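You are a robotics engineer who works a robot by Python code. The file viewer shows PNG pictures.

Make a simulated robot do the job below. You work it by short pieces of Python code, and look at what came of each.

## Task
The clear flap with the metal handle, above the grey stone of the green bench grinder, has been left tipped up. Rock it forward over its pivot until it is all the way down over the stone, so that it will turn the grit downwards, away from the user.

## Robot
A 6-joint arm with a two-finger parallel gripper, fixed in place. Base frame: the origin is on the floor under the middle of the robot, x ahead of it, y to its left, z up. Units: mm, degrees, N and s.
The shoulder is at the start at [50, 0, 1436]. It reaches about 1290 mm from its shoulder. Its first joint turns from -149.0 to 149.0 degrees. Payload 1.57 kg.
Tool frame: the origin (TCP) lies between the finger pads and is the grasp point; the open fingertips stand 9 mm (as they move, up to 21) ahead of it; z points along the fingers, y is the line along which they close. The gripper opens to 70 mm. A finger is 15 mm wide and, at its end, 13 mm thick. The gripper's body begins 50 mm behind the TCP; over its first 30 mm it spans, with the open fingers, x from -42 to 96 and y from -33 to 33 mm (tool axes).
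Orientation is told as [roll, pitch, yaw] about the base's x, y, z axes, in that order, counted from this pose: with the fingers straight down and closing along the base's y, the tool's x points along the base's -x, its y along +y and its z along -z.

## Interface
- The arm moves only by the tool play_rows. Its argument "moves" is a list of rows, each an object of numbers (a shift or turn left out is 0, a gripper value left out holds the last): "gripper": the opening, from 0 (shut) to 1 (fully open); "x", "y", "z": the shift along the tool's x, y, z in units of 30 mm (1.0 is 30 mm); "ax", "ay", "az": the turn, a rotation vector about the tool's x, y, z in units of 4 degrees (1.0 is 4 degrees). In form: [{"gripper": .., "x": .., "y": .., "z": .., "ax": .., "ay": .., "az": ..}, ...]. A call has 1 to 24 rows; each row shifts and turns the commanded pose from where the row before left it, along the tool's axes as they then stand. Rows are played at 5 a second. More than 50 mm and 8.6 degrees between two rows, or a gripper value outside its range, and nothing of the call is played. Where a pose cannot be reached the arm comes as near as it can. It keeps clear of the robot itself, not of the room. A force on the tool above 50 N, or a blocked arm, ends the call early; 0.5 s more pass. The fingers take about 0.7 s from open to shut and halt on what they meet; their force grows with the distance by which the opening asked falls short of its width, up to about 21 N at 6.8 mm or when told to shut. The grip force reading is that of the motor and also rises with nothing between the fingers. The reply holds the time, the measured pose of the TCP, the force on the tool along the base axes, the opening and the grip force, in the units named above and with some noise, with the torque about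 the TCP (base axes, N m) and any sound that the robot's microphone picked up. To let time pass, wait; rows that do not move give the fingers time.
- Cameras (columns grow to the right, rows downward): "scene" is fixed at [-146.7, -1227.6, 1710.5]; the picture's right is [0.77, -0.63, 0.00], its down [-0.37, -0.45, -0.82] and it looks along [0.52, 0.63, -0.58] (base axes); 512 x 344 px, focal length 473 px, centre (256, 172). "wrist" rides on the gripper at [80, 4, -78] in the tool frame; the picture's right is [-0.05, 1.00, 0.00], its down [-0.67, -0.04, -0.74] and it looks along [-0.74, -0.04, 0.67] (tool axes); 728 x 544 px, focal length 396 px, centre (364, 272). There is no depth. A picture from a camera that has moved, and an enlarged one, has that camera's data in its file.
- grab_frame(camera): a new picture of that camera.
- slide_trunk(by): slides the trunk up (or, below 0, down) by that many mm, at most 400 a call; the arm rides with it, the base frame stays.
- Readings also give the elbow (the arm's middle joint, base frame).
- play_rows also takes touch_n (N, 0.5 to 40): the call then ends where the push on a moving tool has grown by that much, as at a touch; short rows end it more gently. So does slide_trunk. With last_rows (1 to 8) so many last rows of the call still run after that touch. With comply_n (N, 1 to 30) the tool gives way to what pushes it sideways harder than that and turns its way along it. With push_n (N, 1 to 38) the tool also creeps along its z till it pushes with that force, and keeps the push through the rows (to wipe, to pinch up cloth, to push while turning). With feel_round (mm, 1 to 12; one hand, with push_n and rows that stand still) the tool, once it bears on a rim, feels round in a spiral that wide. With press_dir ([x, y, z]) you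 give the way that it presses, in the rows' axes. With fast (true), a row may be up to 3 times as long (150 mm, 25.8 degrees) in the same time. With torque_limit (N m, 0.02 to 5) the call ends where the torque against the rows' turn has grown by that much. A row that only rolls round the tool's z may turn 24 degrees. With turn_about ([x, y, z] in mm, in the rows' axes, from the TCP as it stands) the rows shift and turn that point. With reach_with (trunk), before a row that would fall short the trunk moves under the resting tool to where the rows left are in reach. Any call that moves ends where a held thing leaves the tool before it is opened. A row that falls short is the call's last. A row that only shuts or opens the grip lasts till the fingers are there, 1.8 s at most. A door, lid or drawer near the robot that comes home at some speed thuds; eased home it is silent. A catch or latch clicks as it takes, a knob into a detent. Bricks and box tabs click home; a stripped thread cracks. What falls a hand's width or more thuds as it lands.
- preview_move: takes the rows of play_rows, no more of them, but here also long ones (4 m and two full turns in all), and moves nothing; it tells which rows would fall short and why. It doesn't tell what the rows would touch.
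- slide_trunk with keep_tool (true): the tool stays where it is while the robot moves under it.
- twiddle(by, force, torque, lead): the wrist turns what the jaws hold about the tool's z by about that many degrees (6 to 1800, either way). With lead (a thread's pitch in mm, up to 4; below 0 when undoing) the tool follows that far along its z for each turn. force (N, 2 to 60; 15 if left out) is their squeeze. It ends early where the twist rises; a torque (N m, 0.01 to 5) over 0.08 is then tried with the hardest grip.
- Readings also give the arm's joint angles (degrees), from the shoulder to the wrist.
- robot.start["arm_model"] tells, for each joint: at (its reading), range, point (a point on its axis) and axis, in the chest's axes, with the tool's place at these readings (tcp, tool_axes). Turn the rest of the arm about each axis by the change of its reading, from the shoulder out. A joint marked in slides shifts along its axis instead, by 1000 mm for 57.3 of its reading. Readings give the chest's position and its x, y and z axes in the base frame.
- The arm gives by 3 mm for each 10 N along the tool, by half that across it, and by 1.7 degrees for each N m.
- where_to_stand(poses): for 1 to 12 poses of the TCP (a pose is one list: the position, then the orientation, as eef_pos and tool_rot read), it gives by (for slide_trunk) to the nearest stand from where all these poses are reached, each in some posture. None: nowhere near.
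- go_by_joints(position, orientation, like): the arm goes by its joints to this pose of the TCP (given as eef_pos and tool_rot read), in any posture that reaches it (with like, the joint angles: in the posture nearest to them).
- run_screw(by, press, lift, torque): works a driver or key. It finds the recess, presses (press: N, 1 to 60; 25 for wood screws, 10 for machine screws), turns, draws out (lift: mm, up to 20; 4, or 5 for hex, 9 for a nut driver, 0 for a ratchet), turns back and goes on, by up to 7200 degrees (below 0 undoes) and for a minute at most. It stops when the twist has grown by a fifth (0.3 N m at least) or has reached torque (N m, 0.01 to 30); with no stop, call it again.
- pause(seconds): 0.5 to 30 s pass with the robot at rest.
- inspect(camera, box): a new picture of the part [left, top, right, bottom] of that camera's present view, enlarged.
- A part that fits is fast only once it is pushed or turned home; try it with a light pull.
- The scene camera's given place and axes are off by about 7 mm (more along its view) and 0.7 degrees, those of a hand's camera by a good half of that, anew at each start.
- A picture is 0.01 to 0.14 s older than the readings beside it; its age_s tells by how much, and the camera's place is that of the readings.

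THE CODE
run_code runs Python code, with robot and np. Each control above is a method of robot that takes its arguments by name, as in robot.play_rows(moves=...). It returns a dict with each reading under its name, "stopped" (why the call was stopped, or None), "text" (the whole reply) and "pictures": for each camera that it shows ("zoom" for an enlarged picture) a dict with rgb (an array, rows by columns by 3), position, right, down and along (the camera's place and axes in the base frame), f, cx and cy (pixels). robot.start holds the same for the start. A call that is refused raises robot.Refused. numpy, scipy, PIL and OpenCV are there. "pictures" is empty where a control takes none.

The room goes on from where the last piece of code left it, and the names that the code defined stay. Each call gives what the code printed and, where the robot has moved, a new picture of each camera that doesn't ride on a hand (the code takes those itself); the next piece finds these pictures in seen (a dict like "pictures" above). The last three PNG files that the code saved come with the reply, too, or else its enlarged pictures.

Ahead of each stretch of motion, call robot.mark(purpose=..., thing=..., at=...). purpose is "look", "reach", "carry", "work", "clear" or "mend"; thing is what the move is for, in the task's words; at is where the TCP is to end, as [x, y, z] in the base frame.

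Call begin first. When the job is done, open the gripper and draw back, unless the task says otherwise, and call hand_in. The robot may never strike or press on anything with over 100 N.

Request:
begin()

```text
The code runs in /workdir/runs/start0.
time: 0.0
eef_pos: [561.5, -188.0, 1249.2]
tool_rot: [0.1, -0.1, 0.0]
wrist_force: [0.9, 0.9, 0.0]
ft_torque: [-0.02, 0.0, -0.01]
width: 69.6
gripper_force: 0.0
joint angles: [20.2, 0.0, 1.9, 1.9, 0.0, -90.0, -20.2]
elbow: [470.3, -153.4, 1437.1]
trunk travel left (down, up): [-931.0, 39.0]
chest position: [-0.8, -0.4, 1435.5]
chest axes: [[1.0, 0.0, 0.0001], [0.0, 1.0, 0.0], [-0.0001, 0.0, 1.0]]
at 0 s; pictures: scene
```

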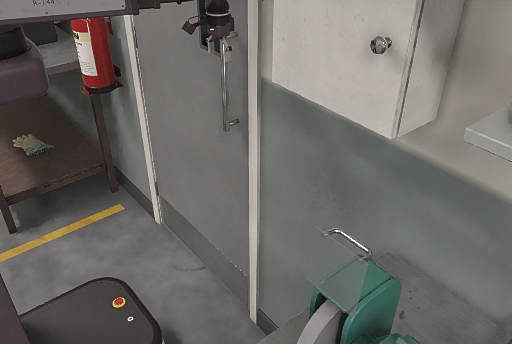

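```python
from PIL import Image
print(robot.start.keys())
print(robot.start['arm_model'])
r=robot.grab_frame(camera='wrist')
w0=r['pictures']['wrist']
Image.fromarray(w0['rgb']).save('w0.png')
print({k:v for k,v in w0.items() if k!='rgb'})
z=robot.inspect(camera='scene',box=[270,200,450,344])
s0=z['pictures']['zoom']
print({k:v for k,v in s0.items() if k!='rgb'}, s0['rgb'].shape)
Image.fromarray(s0['rgb']).save('s0.png')
```

```text
dict_keys(['stopped', 'text', 'time', 'eef_pos', 'tool_rot', 'wrist_force', 'ft_torque', 'width', 'gripper_force', 'joint angles', 'elbow', 'trunk travel left (down, up)', 'chest position', 'chest axes', 'pictures', 'arm_model'])
{'at': [20.25, 0.01, 1.87, 1.87, 0.0, -90.0, -20.25], 'range': [[-147.0, 147.0], [0.0, 0.0], [0.0, 18.0], [0.0, 18.0], [-164.0, 164.0], [-115.0, 115.0], [-172.0, 172.0]], 'point': [[50.1, 0.0, -109.9], [50.1, 0.0, 0.1], [418.5, -135.9, 0.1], [467.8, -154.1, 0.1], [467.8, -154.1, 0.1], [561.6, -188.7, 0.1], [561.6, -188.7, -64.9]], 'axis': [[-0.0001, 0.0, -1.0], [0.0, 0.0, 0.0], [0.9382, -0.3461, -0.0001], [0.9382, -0.3461, -0.0001], [0.9382, -0.3461, -0.0001], [-0.3461, -0.9382, 0.0001], [-0.0002, -0.0001, -1.0]], 'slides': [False, False, True, True, False, False, False], 'tcp': [561.6, -188.7, -186.0], 'tool_axes': [[-1.0, 0.0, 0.0002], [0.0, 1.0, -0.0001], [-0.0002, -0.0001, -1.0]]}
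{'position': array([ 481.7, -185.8, 1327.6]), 'right': array([ 0.0532,  0.9986, -0.    ]), 'down': array([ 0.6653, -0.0354,  0.7457]), 'along': array([ 0.7447, -0.0397, -0.6662]), 'f': 395.9, 'cx': 364.0, 'cy': 272.0, 'age_s': 0.024}
{'position': array([ -146.7, -1227.6,  1710.5]), 'right': array([ 0.7748, -0.6322,  0.    ]), 'down': array([-0.3659, -0.4484, -0.8155]), 'along': array([ 0.5155,  0.6318, -0.5788]), 'f': 1128.9, 'cx': 7.6, 'cy': -66.9, 'age_s': 0.104} (344, 512, 3)
at 0 s; pictures: w0.png, s0.png
```

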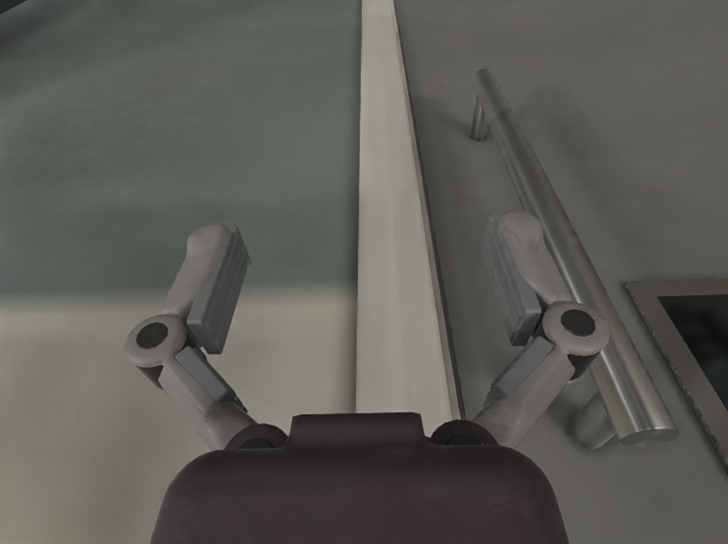

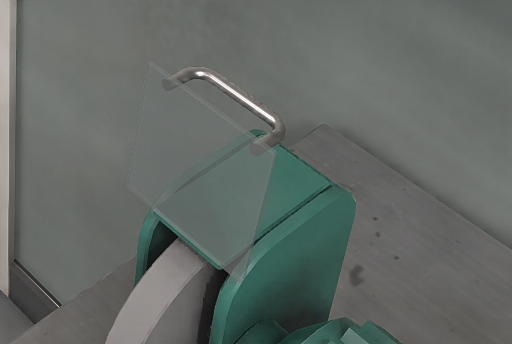

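```python
z=robot.inspect(camera='scene',box=[295,215,385,325])
s1=z['pictures']['zoom']
print({k:v for k,v in s1.items() if k!='rgb'}, s1['rgb'].shape)
Image.fromarray(s1['rgb']).resize((1536,1032),Image.LANCZOS).save('s1.png')
sc=robot.grab_frame(camera='scene')['pictures']['scene']
Image.fromarray(sc['rgb']).resize((1536,1032),Image.LANCZOS).save('sc.png')
z=robot.inspect(camera='scene',box=[290,270,400,344])
s2=z['pictures']['zoom']
Image.fromarray(s2['rgb']).resize((1536,1032),Image.LANCZOS).save('s2.png')
print({k:v for k,v in s2.items() if k!='rgb'})
```

```text
{'position': array([ -146.7, -1227.6,  1710.5]), 'right': array([ 0.7748, -0.6322,  0.    ]), 'down': array([-0.3659, -0.4484, -0.8155]), 'along': array([ 0.5155,  0.6318, -0.5788]), 'f': 1477.8, 'cx': -6.7, 'cy': -134.5, 'age_s': 0.104} (344, 512, 3)
{'position': array([ -146.7, -1227.6,  1710.5]), 'right': array([ 0.7748, -0.6322,  0.    ]), 'down': array([-0.3659, -0.4484, -0.8155]), 'along': array([ 0.5155,  0.6318, -0.5788]), 'f': 2196.8, 'cx': -157.7, 'cy': -455.6, 'age_s': 0.104}
at 0 s; pictures: s1.png, sc.png, s2.png
```

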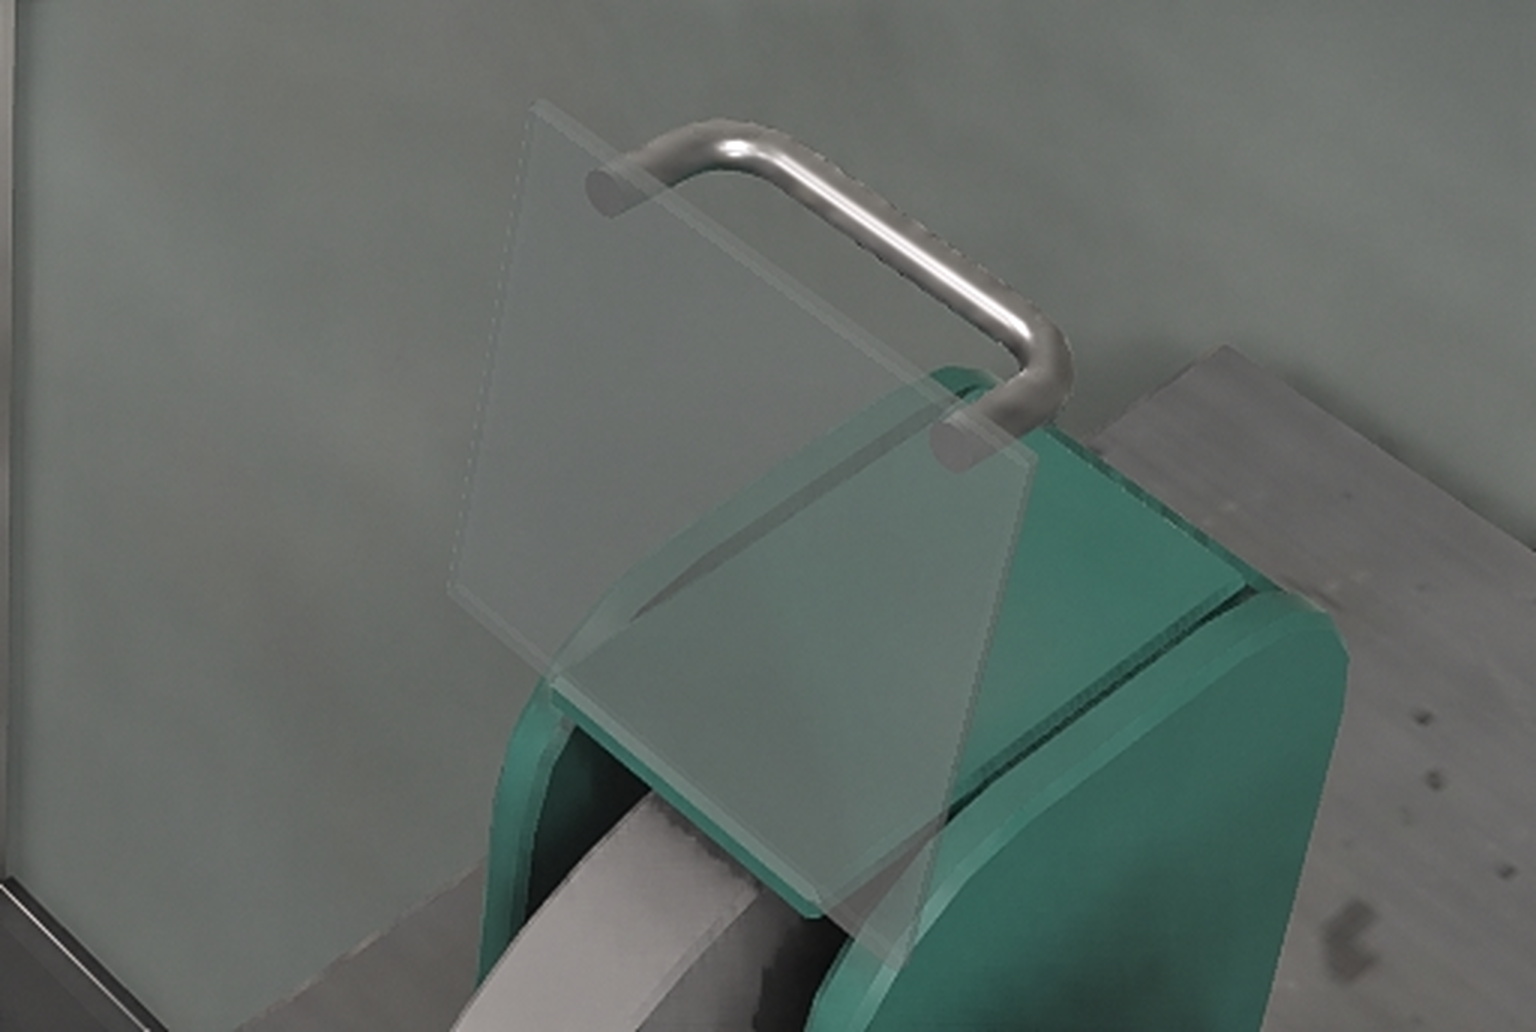

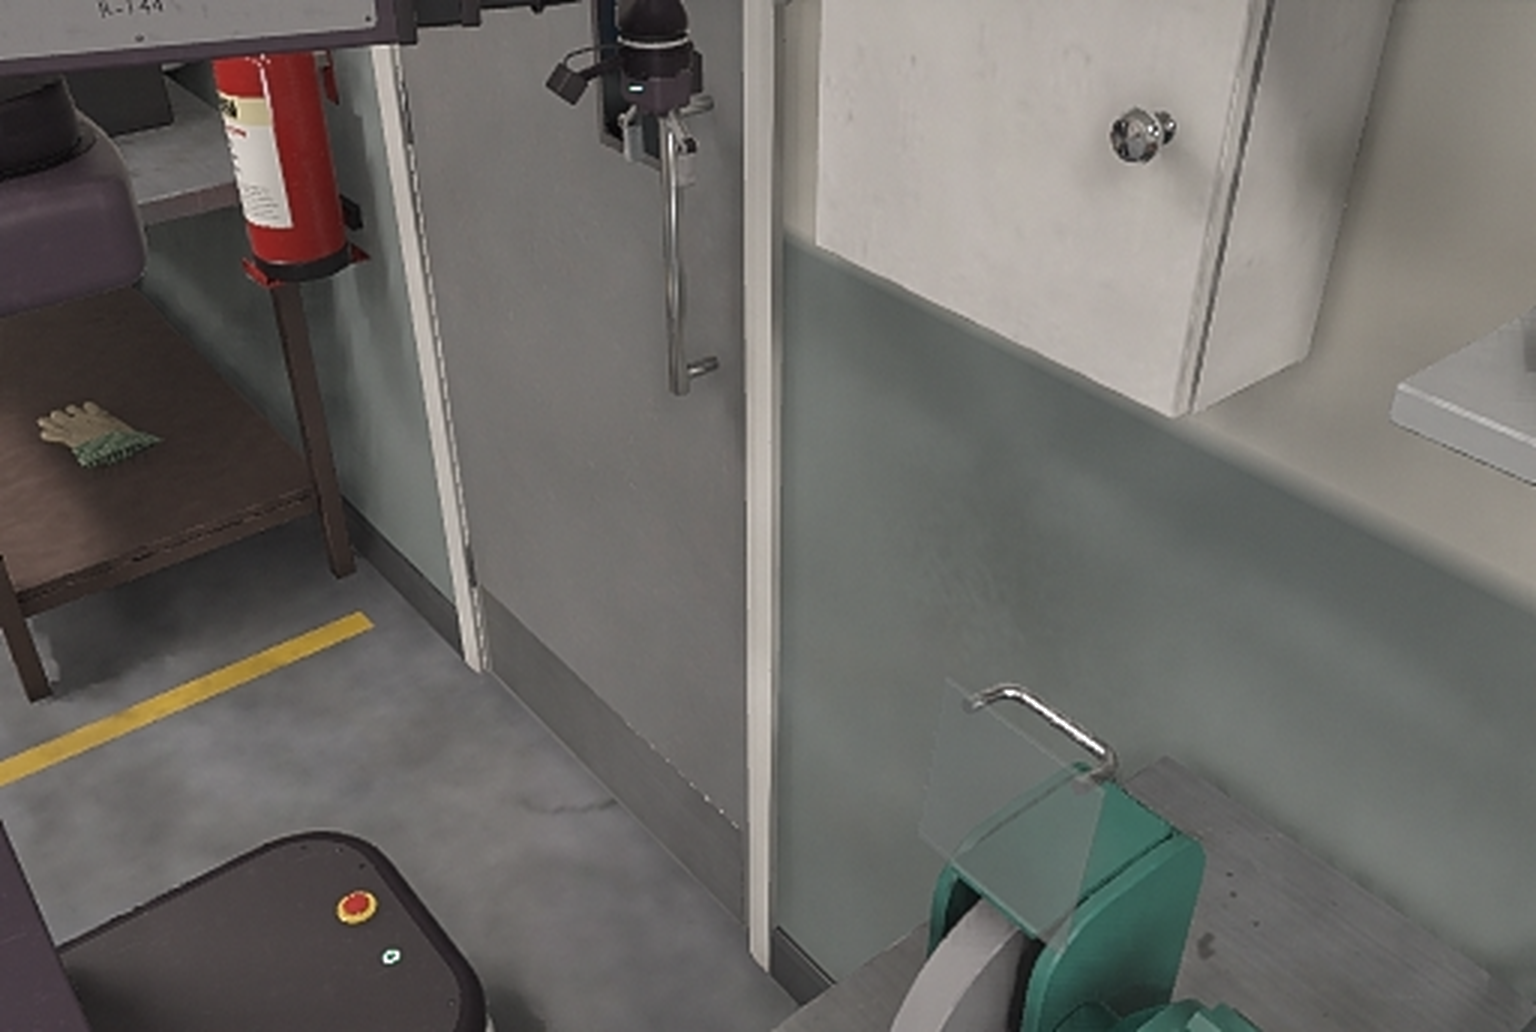

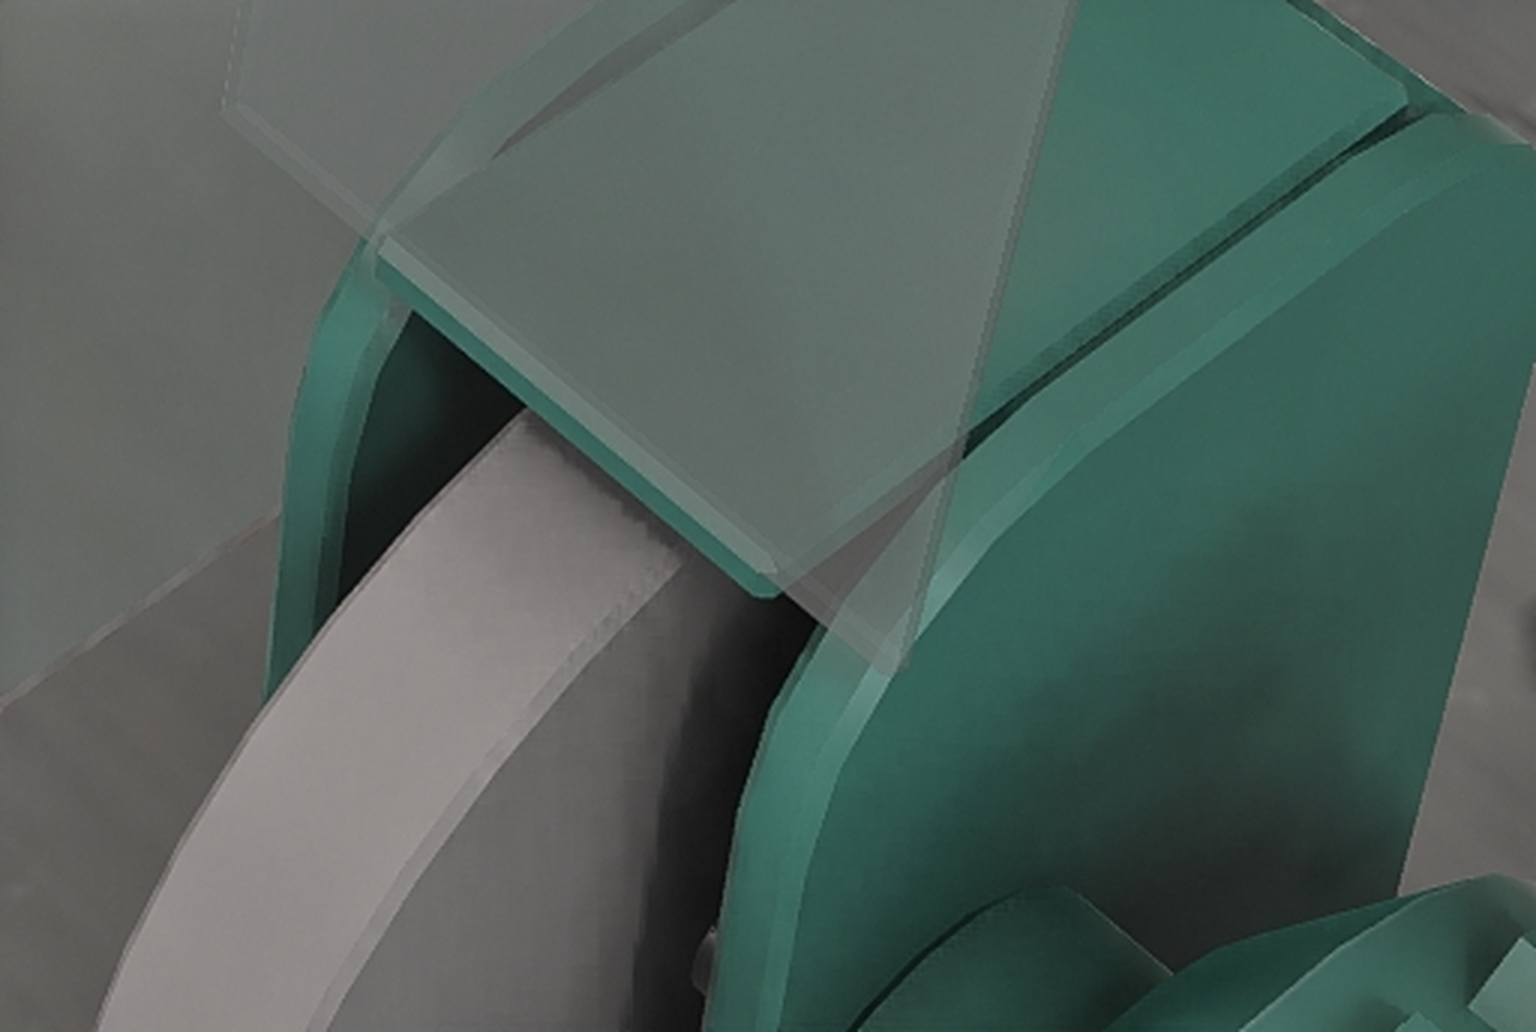

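```python
def ray(p,u,v):
    d=p['along']+p['right']*(u-p['cx'])/p['f']+p['down']*(v-p['cy'])/p['f']
    return np.array(p['position'],float), d/np.linalg.norm(d)
def onplane(p,u,v,ax,val):
    o,d=ray(p,u,v); return o+d*(val-o[ax])/d[ax]
def proj(p,X):
    X=np.array(X,float)-p['position']; z=X@p['along']
    return np.array([p['cx']+p['f']*(X@p['right'])/z, p['cy']+p['f']*(X@p['down'])/z])
np.set_printoptions(precision=2,suppress=True)
for uv in [(768,970),(480,668),(745,925),(490,675),(800,1003),(460,650),(352,552)]:
    print(uv,onplane(sc,uv[0]/3,uv[1]/3,2,0))
print('tcp',proj(sc,[561.5,-188,1249.2])*3)
F={'TL':(535,103),'TR':(1033,460),'BL':(447,592),'BR':(897,972),'hL':(604,192),'hR':(952,445),'cL':(735,145),'cR':(1040,350),'hoodFL':(553,688),'hoodFR':(815,900),'hoodBR':(1247,582)}
R={k:ray(s1,v[0]/3,v[1]/3)[1] for k,v in F.items()}
def vp(a,b,c,d):
    v=np.cross(np.cross(R[a],R[b]),np.cross(R[c],R[d])); return v/np.linalg.norm(v)
print(vp('TL','TR','BL','BR'),vp('TL','BL','TR','BR'))
for z in (1000,1100,1200):
    print(z,{k:onplane(s1,v[0]/3,v[1]/3,2,z).round() for k,v in F.items()})
```

```text
(768, 970) [ 664.49 -233.36    0.  ]
(480, 668) [672.02 600.79   0.  ]
(745, 925) [ 688.28 -150.3     0.  ]
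(490, 675) [676.44 572.78   0.  ]
(800, 1003) [ 664.43 -304.54    0.  ]
(460, 650) [668.56 667.76   0.  ]
(352, 552) [ 648.98 1071.8     0.  ]
tcp [648.62 131.99]
[ 0.04  1.   -0.06] [-0.11 -0.01 -0.99]
1000 {'TL': array([ 457., -697., 1000.]), 'TR': array([ 458., -848., 1000.]), 'BL': array([ 334., -794., 1000.]), 'BR': array([ 334., -918., 1000.]), 'hL': array([ 447., -729., 1000.]), 'hR': array([ 448., -834., 1000.]), 'cL': array([ 483., -738., 1000.]), 'cR': array([ 486., -827., 1000.]), 'hoodFL': array([ 332., -827., 1000.]), 'hoodFR': array([ 334., -897., 1000.]), 'hoodBR': array([ 466., -899., 1000.])}
1100 {'TL': array([ 372., -772., 1100.]), 'TR': array([ 373., -901., 1100.]), 'BL': array([ 266., -855., 1100.]), 'BR': array([ 266., -962., 1100.]), 'hL': array([ 364., -800., 1100.]), 'hR': array([ 365., -889., 1100.]), 'cL': array([ 394., -807., 1100.]), 'cR': array([ 397., -883., 1100.]), 'hoodFL': array([ 265., -883., 1100.]), 'hoodFR': array([ 266., -944., 1100.]), 'hoodBR': array([ 380., -945., 1100.])}
1200 {'TL': array([ 287., -847., 1200.]), 'TR': array([ 288., -955., 1200.]), 'BL': array([ 198., -916., 1200.]), 'BR': array([  198., -1005.,  1200.]), 'hL': array([ 280., -870., 1200.]), 'hR': array([ 281., -945., 1200.]), 'cL': array([ 306., -876., 1200.]), 'cR': array([ 308., -940., 1200.]), 'hoodFL': array([ 197., -940., 1200.]), 'hoodFR': array([ 199., -990., 1200.]), 'hoodBR': array([ 294., -992., 1200.])}
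at 0 s; pictures: none, as the robot has not moved
```

```python
c=onplane(sc,1308/3,358/3,0,680);print('cab back corner',c)
print('cab front',onplane(sc,1178/3,417/3,2,c[2]),onplane(sc,817/3,245/3,2,c[2]))
xf=onplane(sc,1178/3,417/3,2,c[2])[0]
print('knob',onplane(sc,1165/3,125/3,0,xf),onplane(sc,1132/3,135/3,0,xf-30))
print('bench corner',onplane(s1,1225/3,347/3,0,670),onplane(s1,1225/3,347/3,0,640))
for x in (450,500,550): print('shelf',onplane(sc,1393/3,420/3,0,x))
from scipy.spatial.transform import Rotation as Rot
R0=np.array([[-1,0,0],[0,1,0],[0,0,-1.]])
def Rof(rpy): return Rot.from_euler('xyz',rpy,degrees=True).as_matrix()@R0
def rpyof(Rm): return Rot.from_matrix(Rm@R0.T).as_euler('xyz',degrees=True)
print(Rof([0,0,-90]))
print(robot.where_to_stand(poses=[[380,-650,1270,0,0,-90],[380,-850,1130,0,30,-90],[200,-850,980,0,-30,-90]])['text'])
```

```text
cab back corner [ 680.   -799.4  1236.72]
cab front [ 547.92 -791.56 1236.72] [ 539.13 -448.29 1236.72]
knob [ 547.92 -745.46 1415.52] [ 517.92 -745.14 1416.39]
bench corner [ 670.   -767.21  838.2 ] [ 640.   -784.12  870.24]
shelf [ 450.   -968.12 1356.21]
shelf [ 500.   -946.37 1326.52]
shelf [ 550.   -924.63 1296.84]
[[-0.  1.  0.]
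 [ 1.  0.  0.]
 [ 0.  0. -1.]]
by: None
at 0 s; pictures: scene
```

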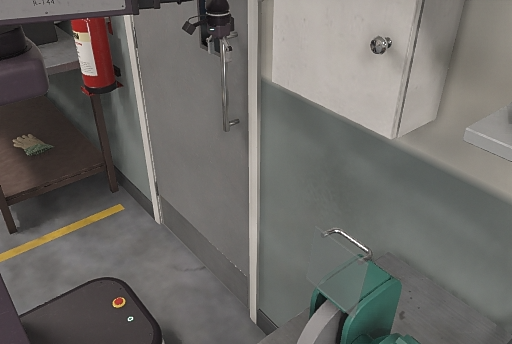

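```python
for dz in (20,50,100,200,300):
    print(dz, robot.preview_move(moves=[{'z':dz/30}])['text'])
for P in ([380,-650,1270,0,0,-90],[380,-850,1130,0,30,-90],[200,-850,980,0,-30,-90],[200,-850,980,0,0,-90]):
    print(P,robot.where_to_stand(poses=[P])['text'])
```

```text
20 would fall short: row 1 (row 1: the arm can't take that pose from this posture; short by 20.0 mm and 0.0 degrees; no clear posture reaches the last pose from here; with reach_with the robot looks for a place from which the rows are in reach)
50 would fall short: row 1 (row 1: the arm can't take that pose from this posture; short by 50.0 mm and 0.0 degrees; the last pose is in reach with the trunk moved by -50.0 mm; with reach_with the robot looks for a place from which the rows are in reach)
100 would fall short: row 1 (row 1: the arm can't take that pose from this posture; short by 100.0 mm and 0.0 degrees; the last pose is in reach with the trunk moved by -100.0 mm; with reach_with the robot looks for a place from which the rows are in reach)
200 would fall short: row 1 (row 1: the arm can't take that pose from this posture; short by 200.0 mm and 0.0 degrees; the last pose is in reach with the trunk moved by -200.0 mm; with reach_with the robot looks for a place from which the rows are in reach)
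300 would fall short: row 1 (row 1: the arm can't take that pose from this posture; short by 300.0 mm and 0.0 degrees; the last pose is in reach with the trunk moved by -300.0 mm; with reach_with the robot looks for a place from which the rows are in reach)
[380, -650, 1270, 0, 0, -90] by: None
[380, -850, 1130, 0, 30, -90] by: None
[200, -850, 980, 0, -30, -90] by: None
[200, -850, 980, 0, 0, -90] by: None
at 0 s; pictures: scene
```

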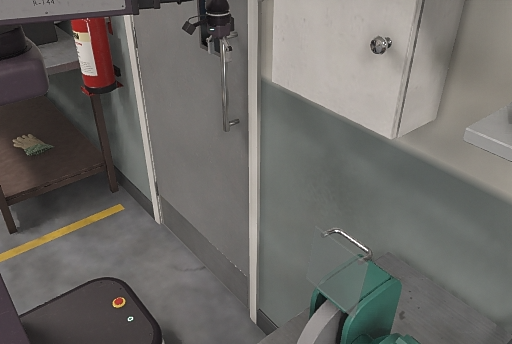

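```python
def rows_from(p0,Rm0,poses,grip=None):
    rows=[];p=np.array(p0,float);Rm=Rm0
    for i,(q,Q) in enumerate(poses):
        d=Rm.T@(np.array(q)-p)/30; rv=Rot.from_matrix(Rm.T@Q).as_rotvec(degrees=True)/4
        row=dict(x=float(d[0]),y=float(d[1]),z=float(d[2]),ax=float(rv[0]),ay=float(rv[1]),az=float(rv[2]))
        if grip is not None: row['gripper']=float(grip[i] if hasattr(grip,'__len__') else grip)
        rows.append(row);p=np.array(q,float);Rm=Q
    return rows
def stat(rows):
    return max(30*np.linalg.norm([r['x'],r['y'],r['z']]) for r in rows),max(4*np.linalg.norm([r['ax'],r['ay'],r['az']]) for r in rows)
def ease(n,k=3):
    v=np.array([min(1,(i+1)/k,(n-i)/k) for i in range(n)]);return np.cumsum(v)/v.sum()
for dz in (2,5,10): print(dz, robot.preview_move(moves=[{'z':dz/30}])['text'])
p0=np.array([561.6,-188.5,1249.5]);pc=np.array([370,-380,1249.5]);p1=np.array([350,-630,1249.5])
poses=[((1-s)**2*p0+2*s*(1-s)*pc+s*s*p1,Rof([0,0,-90*s])) for s in ease(15)]
rows=rows_from(p0,Rof([0,0,0]),poses)
print(stat(rows),min(np.linalg.norm(p[:2]-[539,-448]) for p,_ in poses))
print(robot.preview_move(moves=rows)['text'])
z=robot.inspect(camera='scene',box=[130,0,260,80])
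```

```text
2 every row is in reach
5 would fall short: row 1 (row 1: the arm can't take that pose from this posture; short by 5.0 mm and 0.0 degrees; no clear posture reaches the last pose from here; with reach_with the robot looks for a place from which the rows are in reach)
10 would fall short: row 1 (row 1: the arm can't take that pose from this posture; short by 10.0 mm and 0.0 degrees; no clear posture reaches the last pose from here; with reach_with the robot looks for a place from which the rows are in reach)
(np.float64(40.35883499470936), np.float64(6.923076923076936)) 137.0870731371189
every row is in reach
at 0 s; pictures: scene, 023_zoom.png
```

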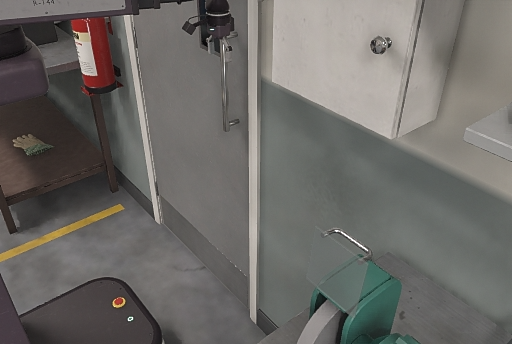

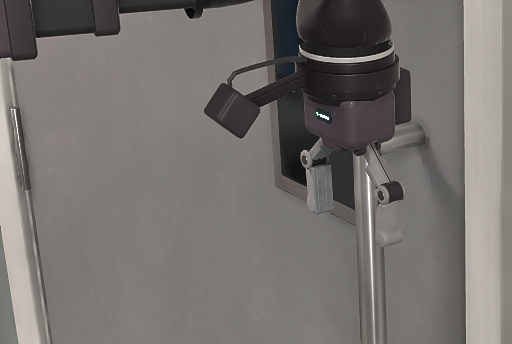

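```python
p1=np.array([360,-660,1249.5])
poses=[((1-s)**2*p0+2*s*(1-s)*pc+s*s*p1,Rof([0,0,-90*min(1,s/0.95)])) for s in ease(15)]
for i,dz in zip((-3,-2,-1),(2,10,20)): poses[i][0][2]-=dz
rows=rows_from(p0,Rof([0,0,0]),poses);print(stat(rows))
robot.mark(purpose='reach',thing='metal handle of the clear flap',at=[float(v) for v in poses[-1][0]])
r=robot.play_rows(moves=rows);print(r['text'])
w1=robot.grab_frame(camera='wrist')['pictures']['wrist']
Image.fromarray(w1['rgb']).resize((1456,1088),Image.LANCZOS).save('w1.png')
```

```text
(np.float64(41.826056987250624), np.float64(7.287449392712571))
time: 3.2
eef_pos: [361.3, -617.2, 1250.8]
tool_rot: [-0.2, 0.0, -87.4]
wrist_force: [-0.9, 0.4, -0.6]
ft_torque: [0.03, 0.02, -0.01]
width: 69.6
gripper_force: 0.1
joint angles: [63.2, 0.0, 6.1, 6.1, -0.1, -90.0, 24.3]
elbow: [315.6, -526.4, 1440.5]
out of reach, approached as far as the arm can: row 14 (row 14: the arm can't take that pose from this posture; short by 31.0 mm and 3.0 degrees)
joints allow a turn about the tool's z of: [140.0, -190.0]
trunk travel left (down, up): [-931.0, 39.0]
chest position: [-0.9, -0.0, 1435.5]
chest axes: [[1.0, 0.0, 0.0002], [0.0, 1.0, -0.0003], [-0.0002, 0.0003, 1.0]]
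at 3 s; pictures: scene, w1.png
```

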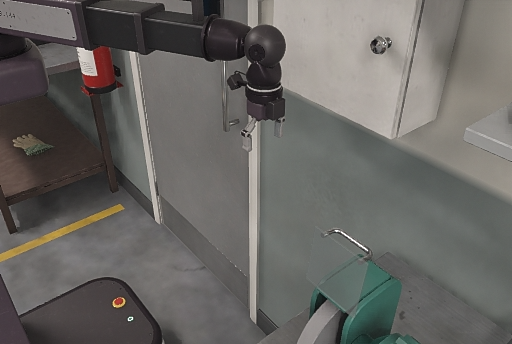

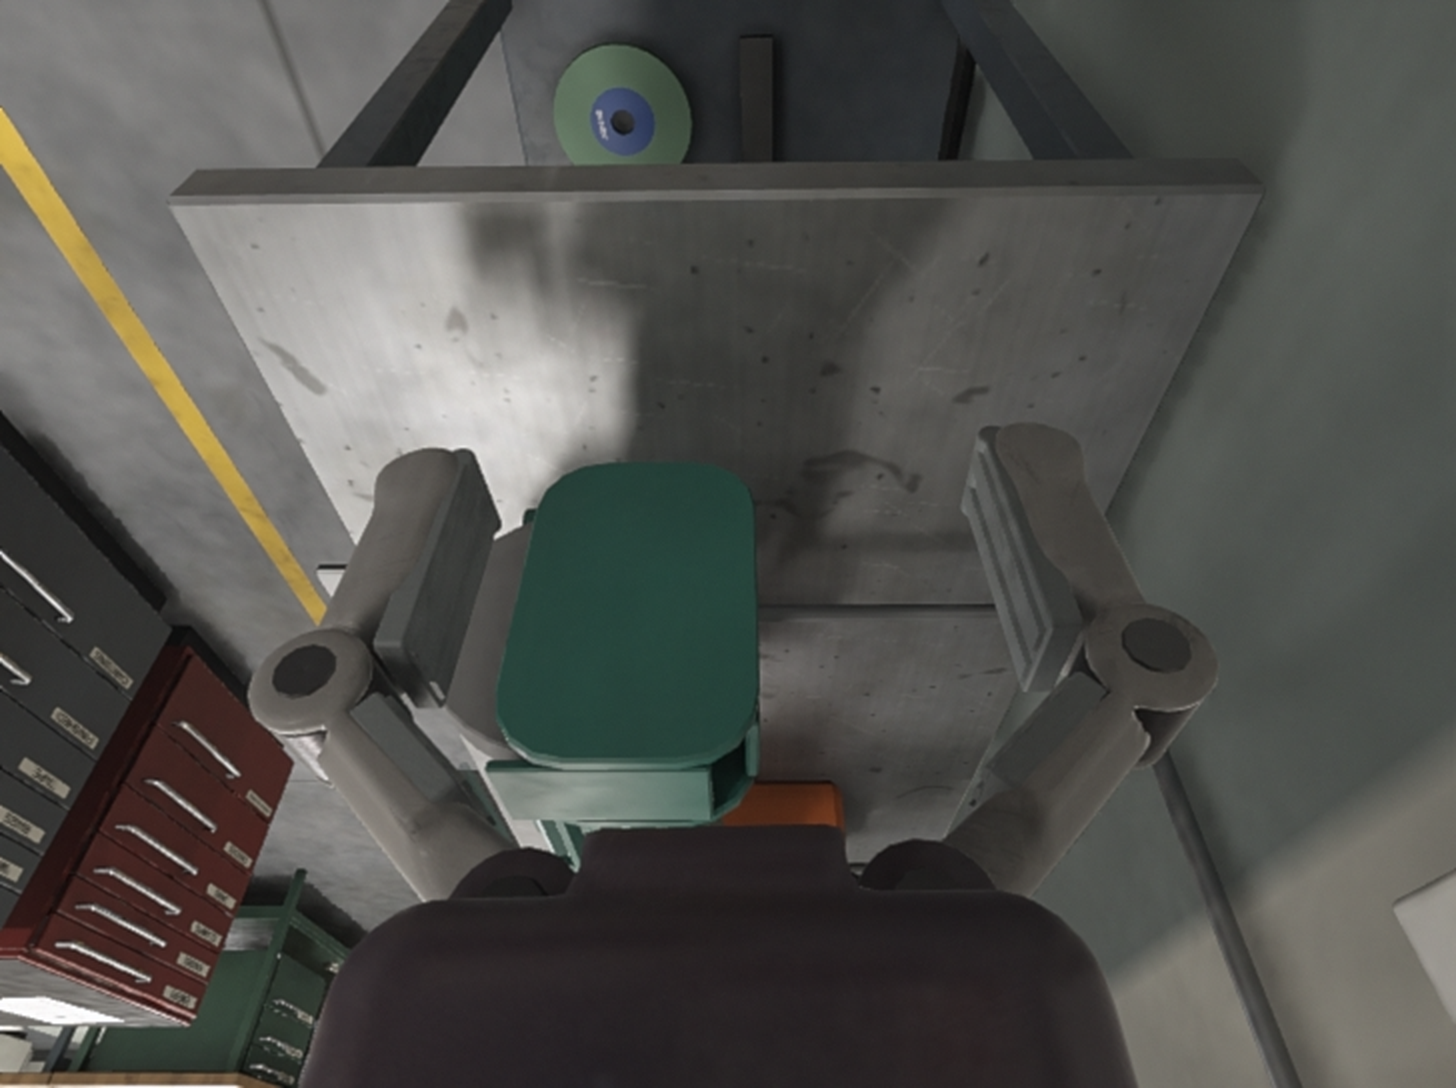

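```python
def tri(*obs):
    A=np.zeros((3,3));b=np.zeros(3);L=[]
    for p,u,v in obs:
        o,d=ray(p,u,v);M=np.eye(3)-np.outer(d,d);A+=M;b+=M@o;L.append((o,M))
    X=np.linalg.solve(A,b);return X,[round(float(np.linalg.norm(M@(X-o))),1) for o,M in L]
for k,uv in {'hoodFL':(487,768),'hoodFR':(500,820),'hoodBR':(712,822)}.items():
    print(k,tri((s1,F[k][0]/3,F[k][1]/3),(w1,uv[0]/2,uv[1]/2)))
print('bench',tri((s1,1225/3,347/3),(w1,1263/2,190/2)))
z1=robot.inspect(camera='wrist',box=[170,320,400,470])['pictures']['zoom']
Image.fromarray(z1['rgb']).resize((1456,1088),Image.LANCZOS).save('z1.png')
sg=robot.inspect(camera='scene',box=[215,70,315,160])['pictures']['zoom']
im=Image.fromarray(sg['rgb']).resize((1536,1032),Image.LANCZOS)
from PIL import ImageDraw
d=ImageDraw.Draw(im)
P=np.array(r['eef_pos']);Q=Rof(r['tool_rot'])
for sy in (-1,1):
    for sx in (-1,1):
        u=proj(sg,P+Q@[7.5*sx,35*sy,9])*3;d.ellipse([u[0]-3,u[1]-3,u[0]+3,u[1]+3],fill='red')
im.save('sg.png')
r1=r
```

```text
hoodFL (array([ 236.43, -909.24, 1145.17]), [1.9, 1.9])
hoodFR (array([ 232.84, -966.46, 1149.33]), [0.1, 0.1])
hoodBR (array([ 346.34, -966.96, 1146.87]), [5.4, 5.4])
bench (array([ 690.7 , -760.33,  826.79]), [7.5, 7.5])
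at 3 s; pictures: z1.png, sg.png
```

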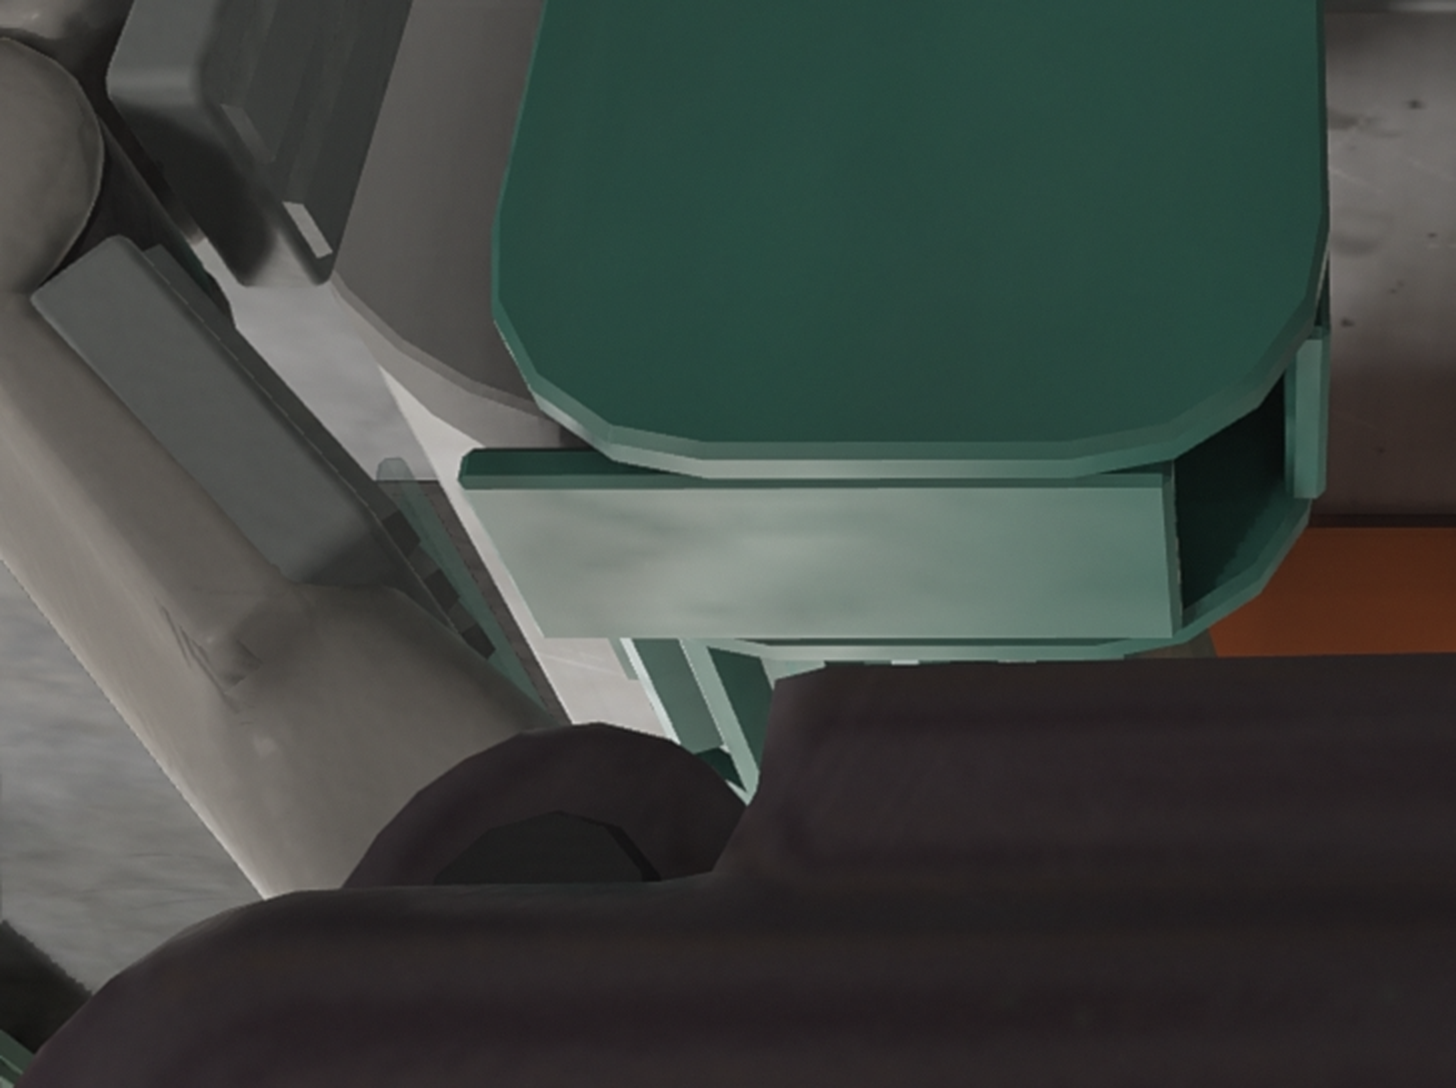

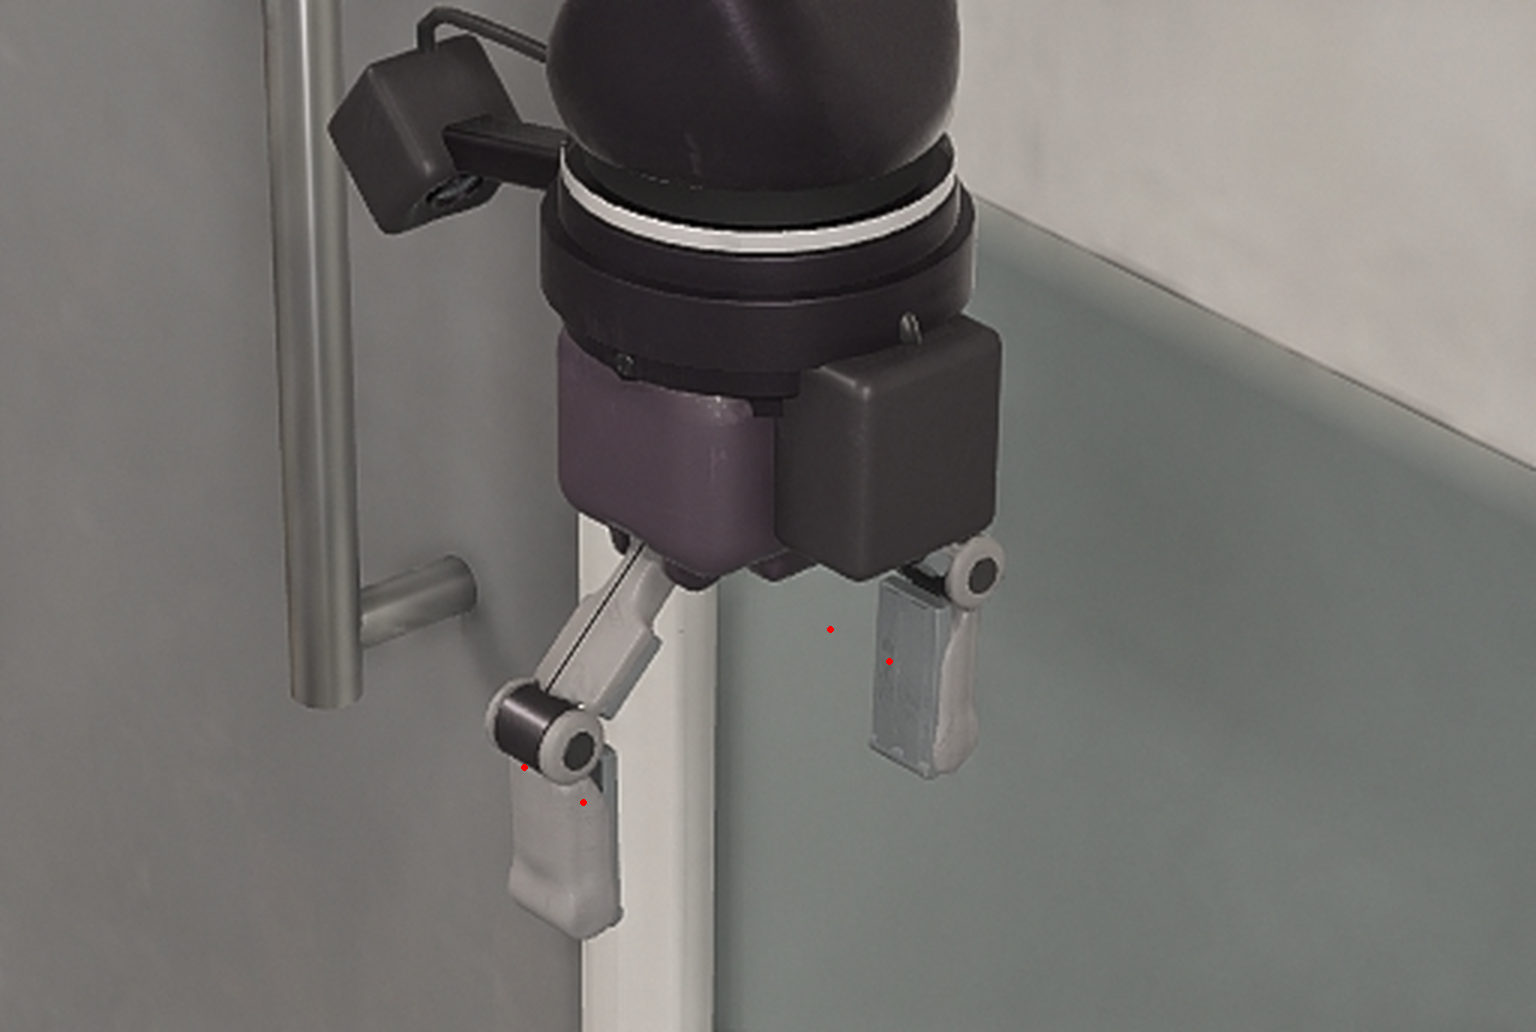

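```python
def zoom(cam,box,name,k=None):
    p=robot.inspect(camera=cam,box=box)['pictures']['zoom']
    k=k or (3 if cam=='scene' else 2)
    h,w=p['rgb'].shape[:2]
    Image.fromarray(p['rgb']).resize((w*k,h*k),Image.LANCZOS).save(name)
    q=dict(p);q['f']=p['f']*k;q['cx']=p['cx']*k;q['cy']=p['cy']*k;q['k']=k
    return q
def scaled(p,k):
    q=dict(p);q['f']=p['f']*k;q['cx']=p['cx']*k;q['cy']=p['cy']*k;q['k']=k;return q
sg0=z['pictures']['zoom']
Image.fromarray(sg0['rgb']).resize((1536,1032),Image.LANCZOS).save('sg0.png')
sb=zoom('scene',[370,245,512,344],'sb.png')
wb=zoom('wrist',[340,60,660,300],'wb.png')
```

```text
at 3 s; pictures: sg0.png, sb.png, wb.png
```

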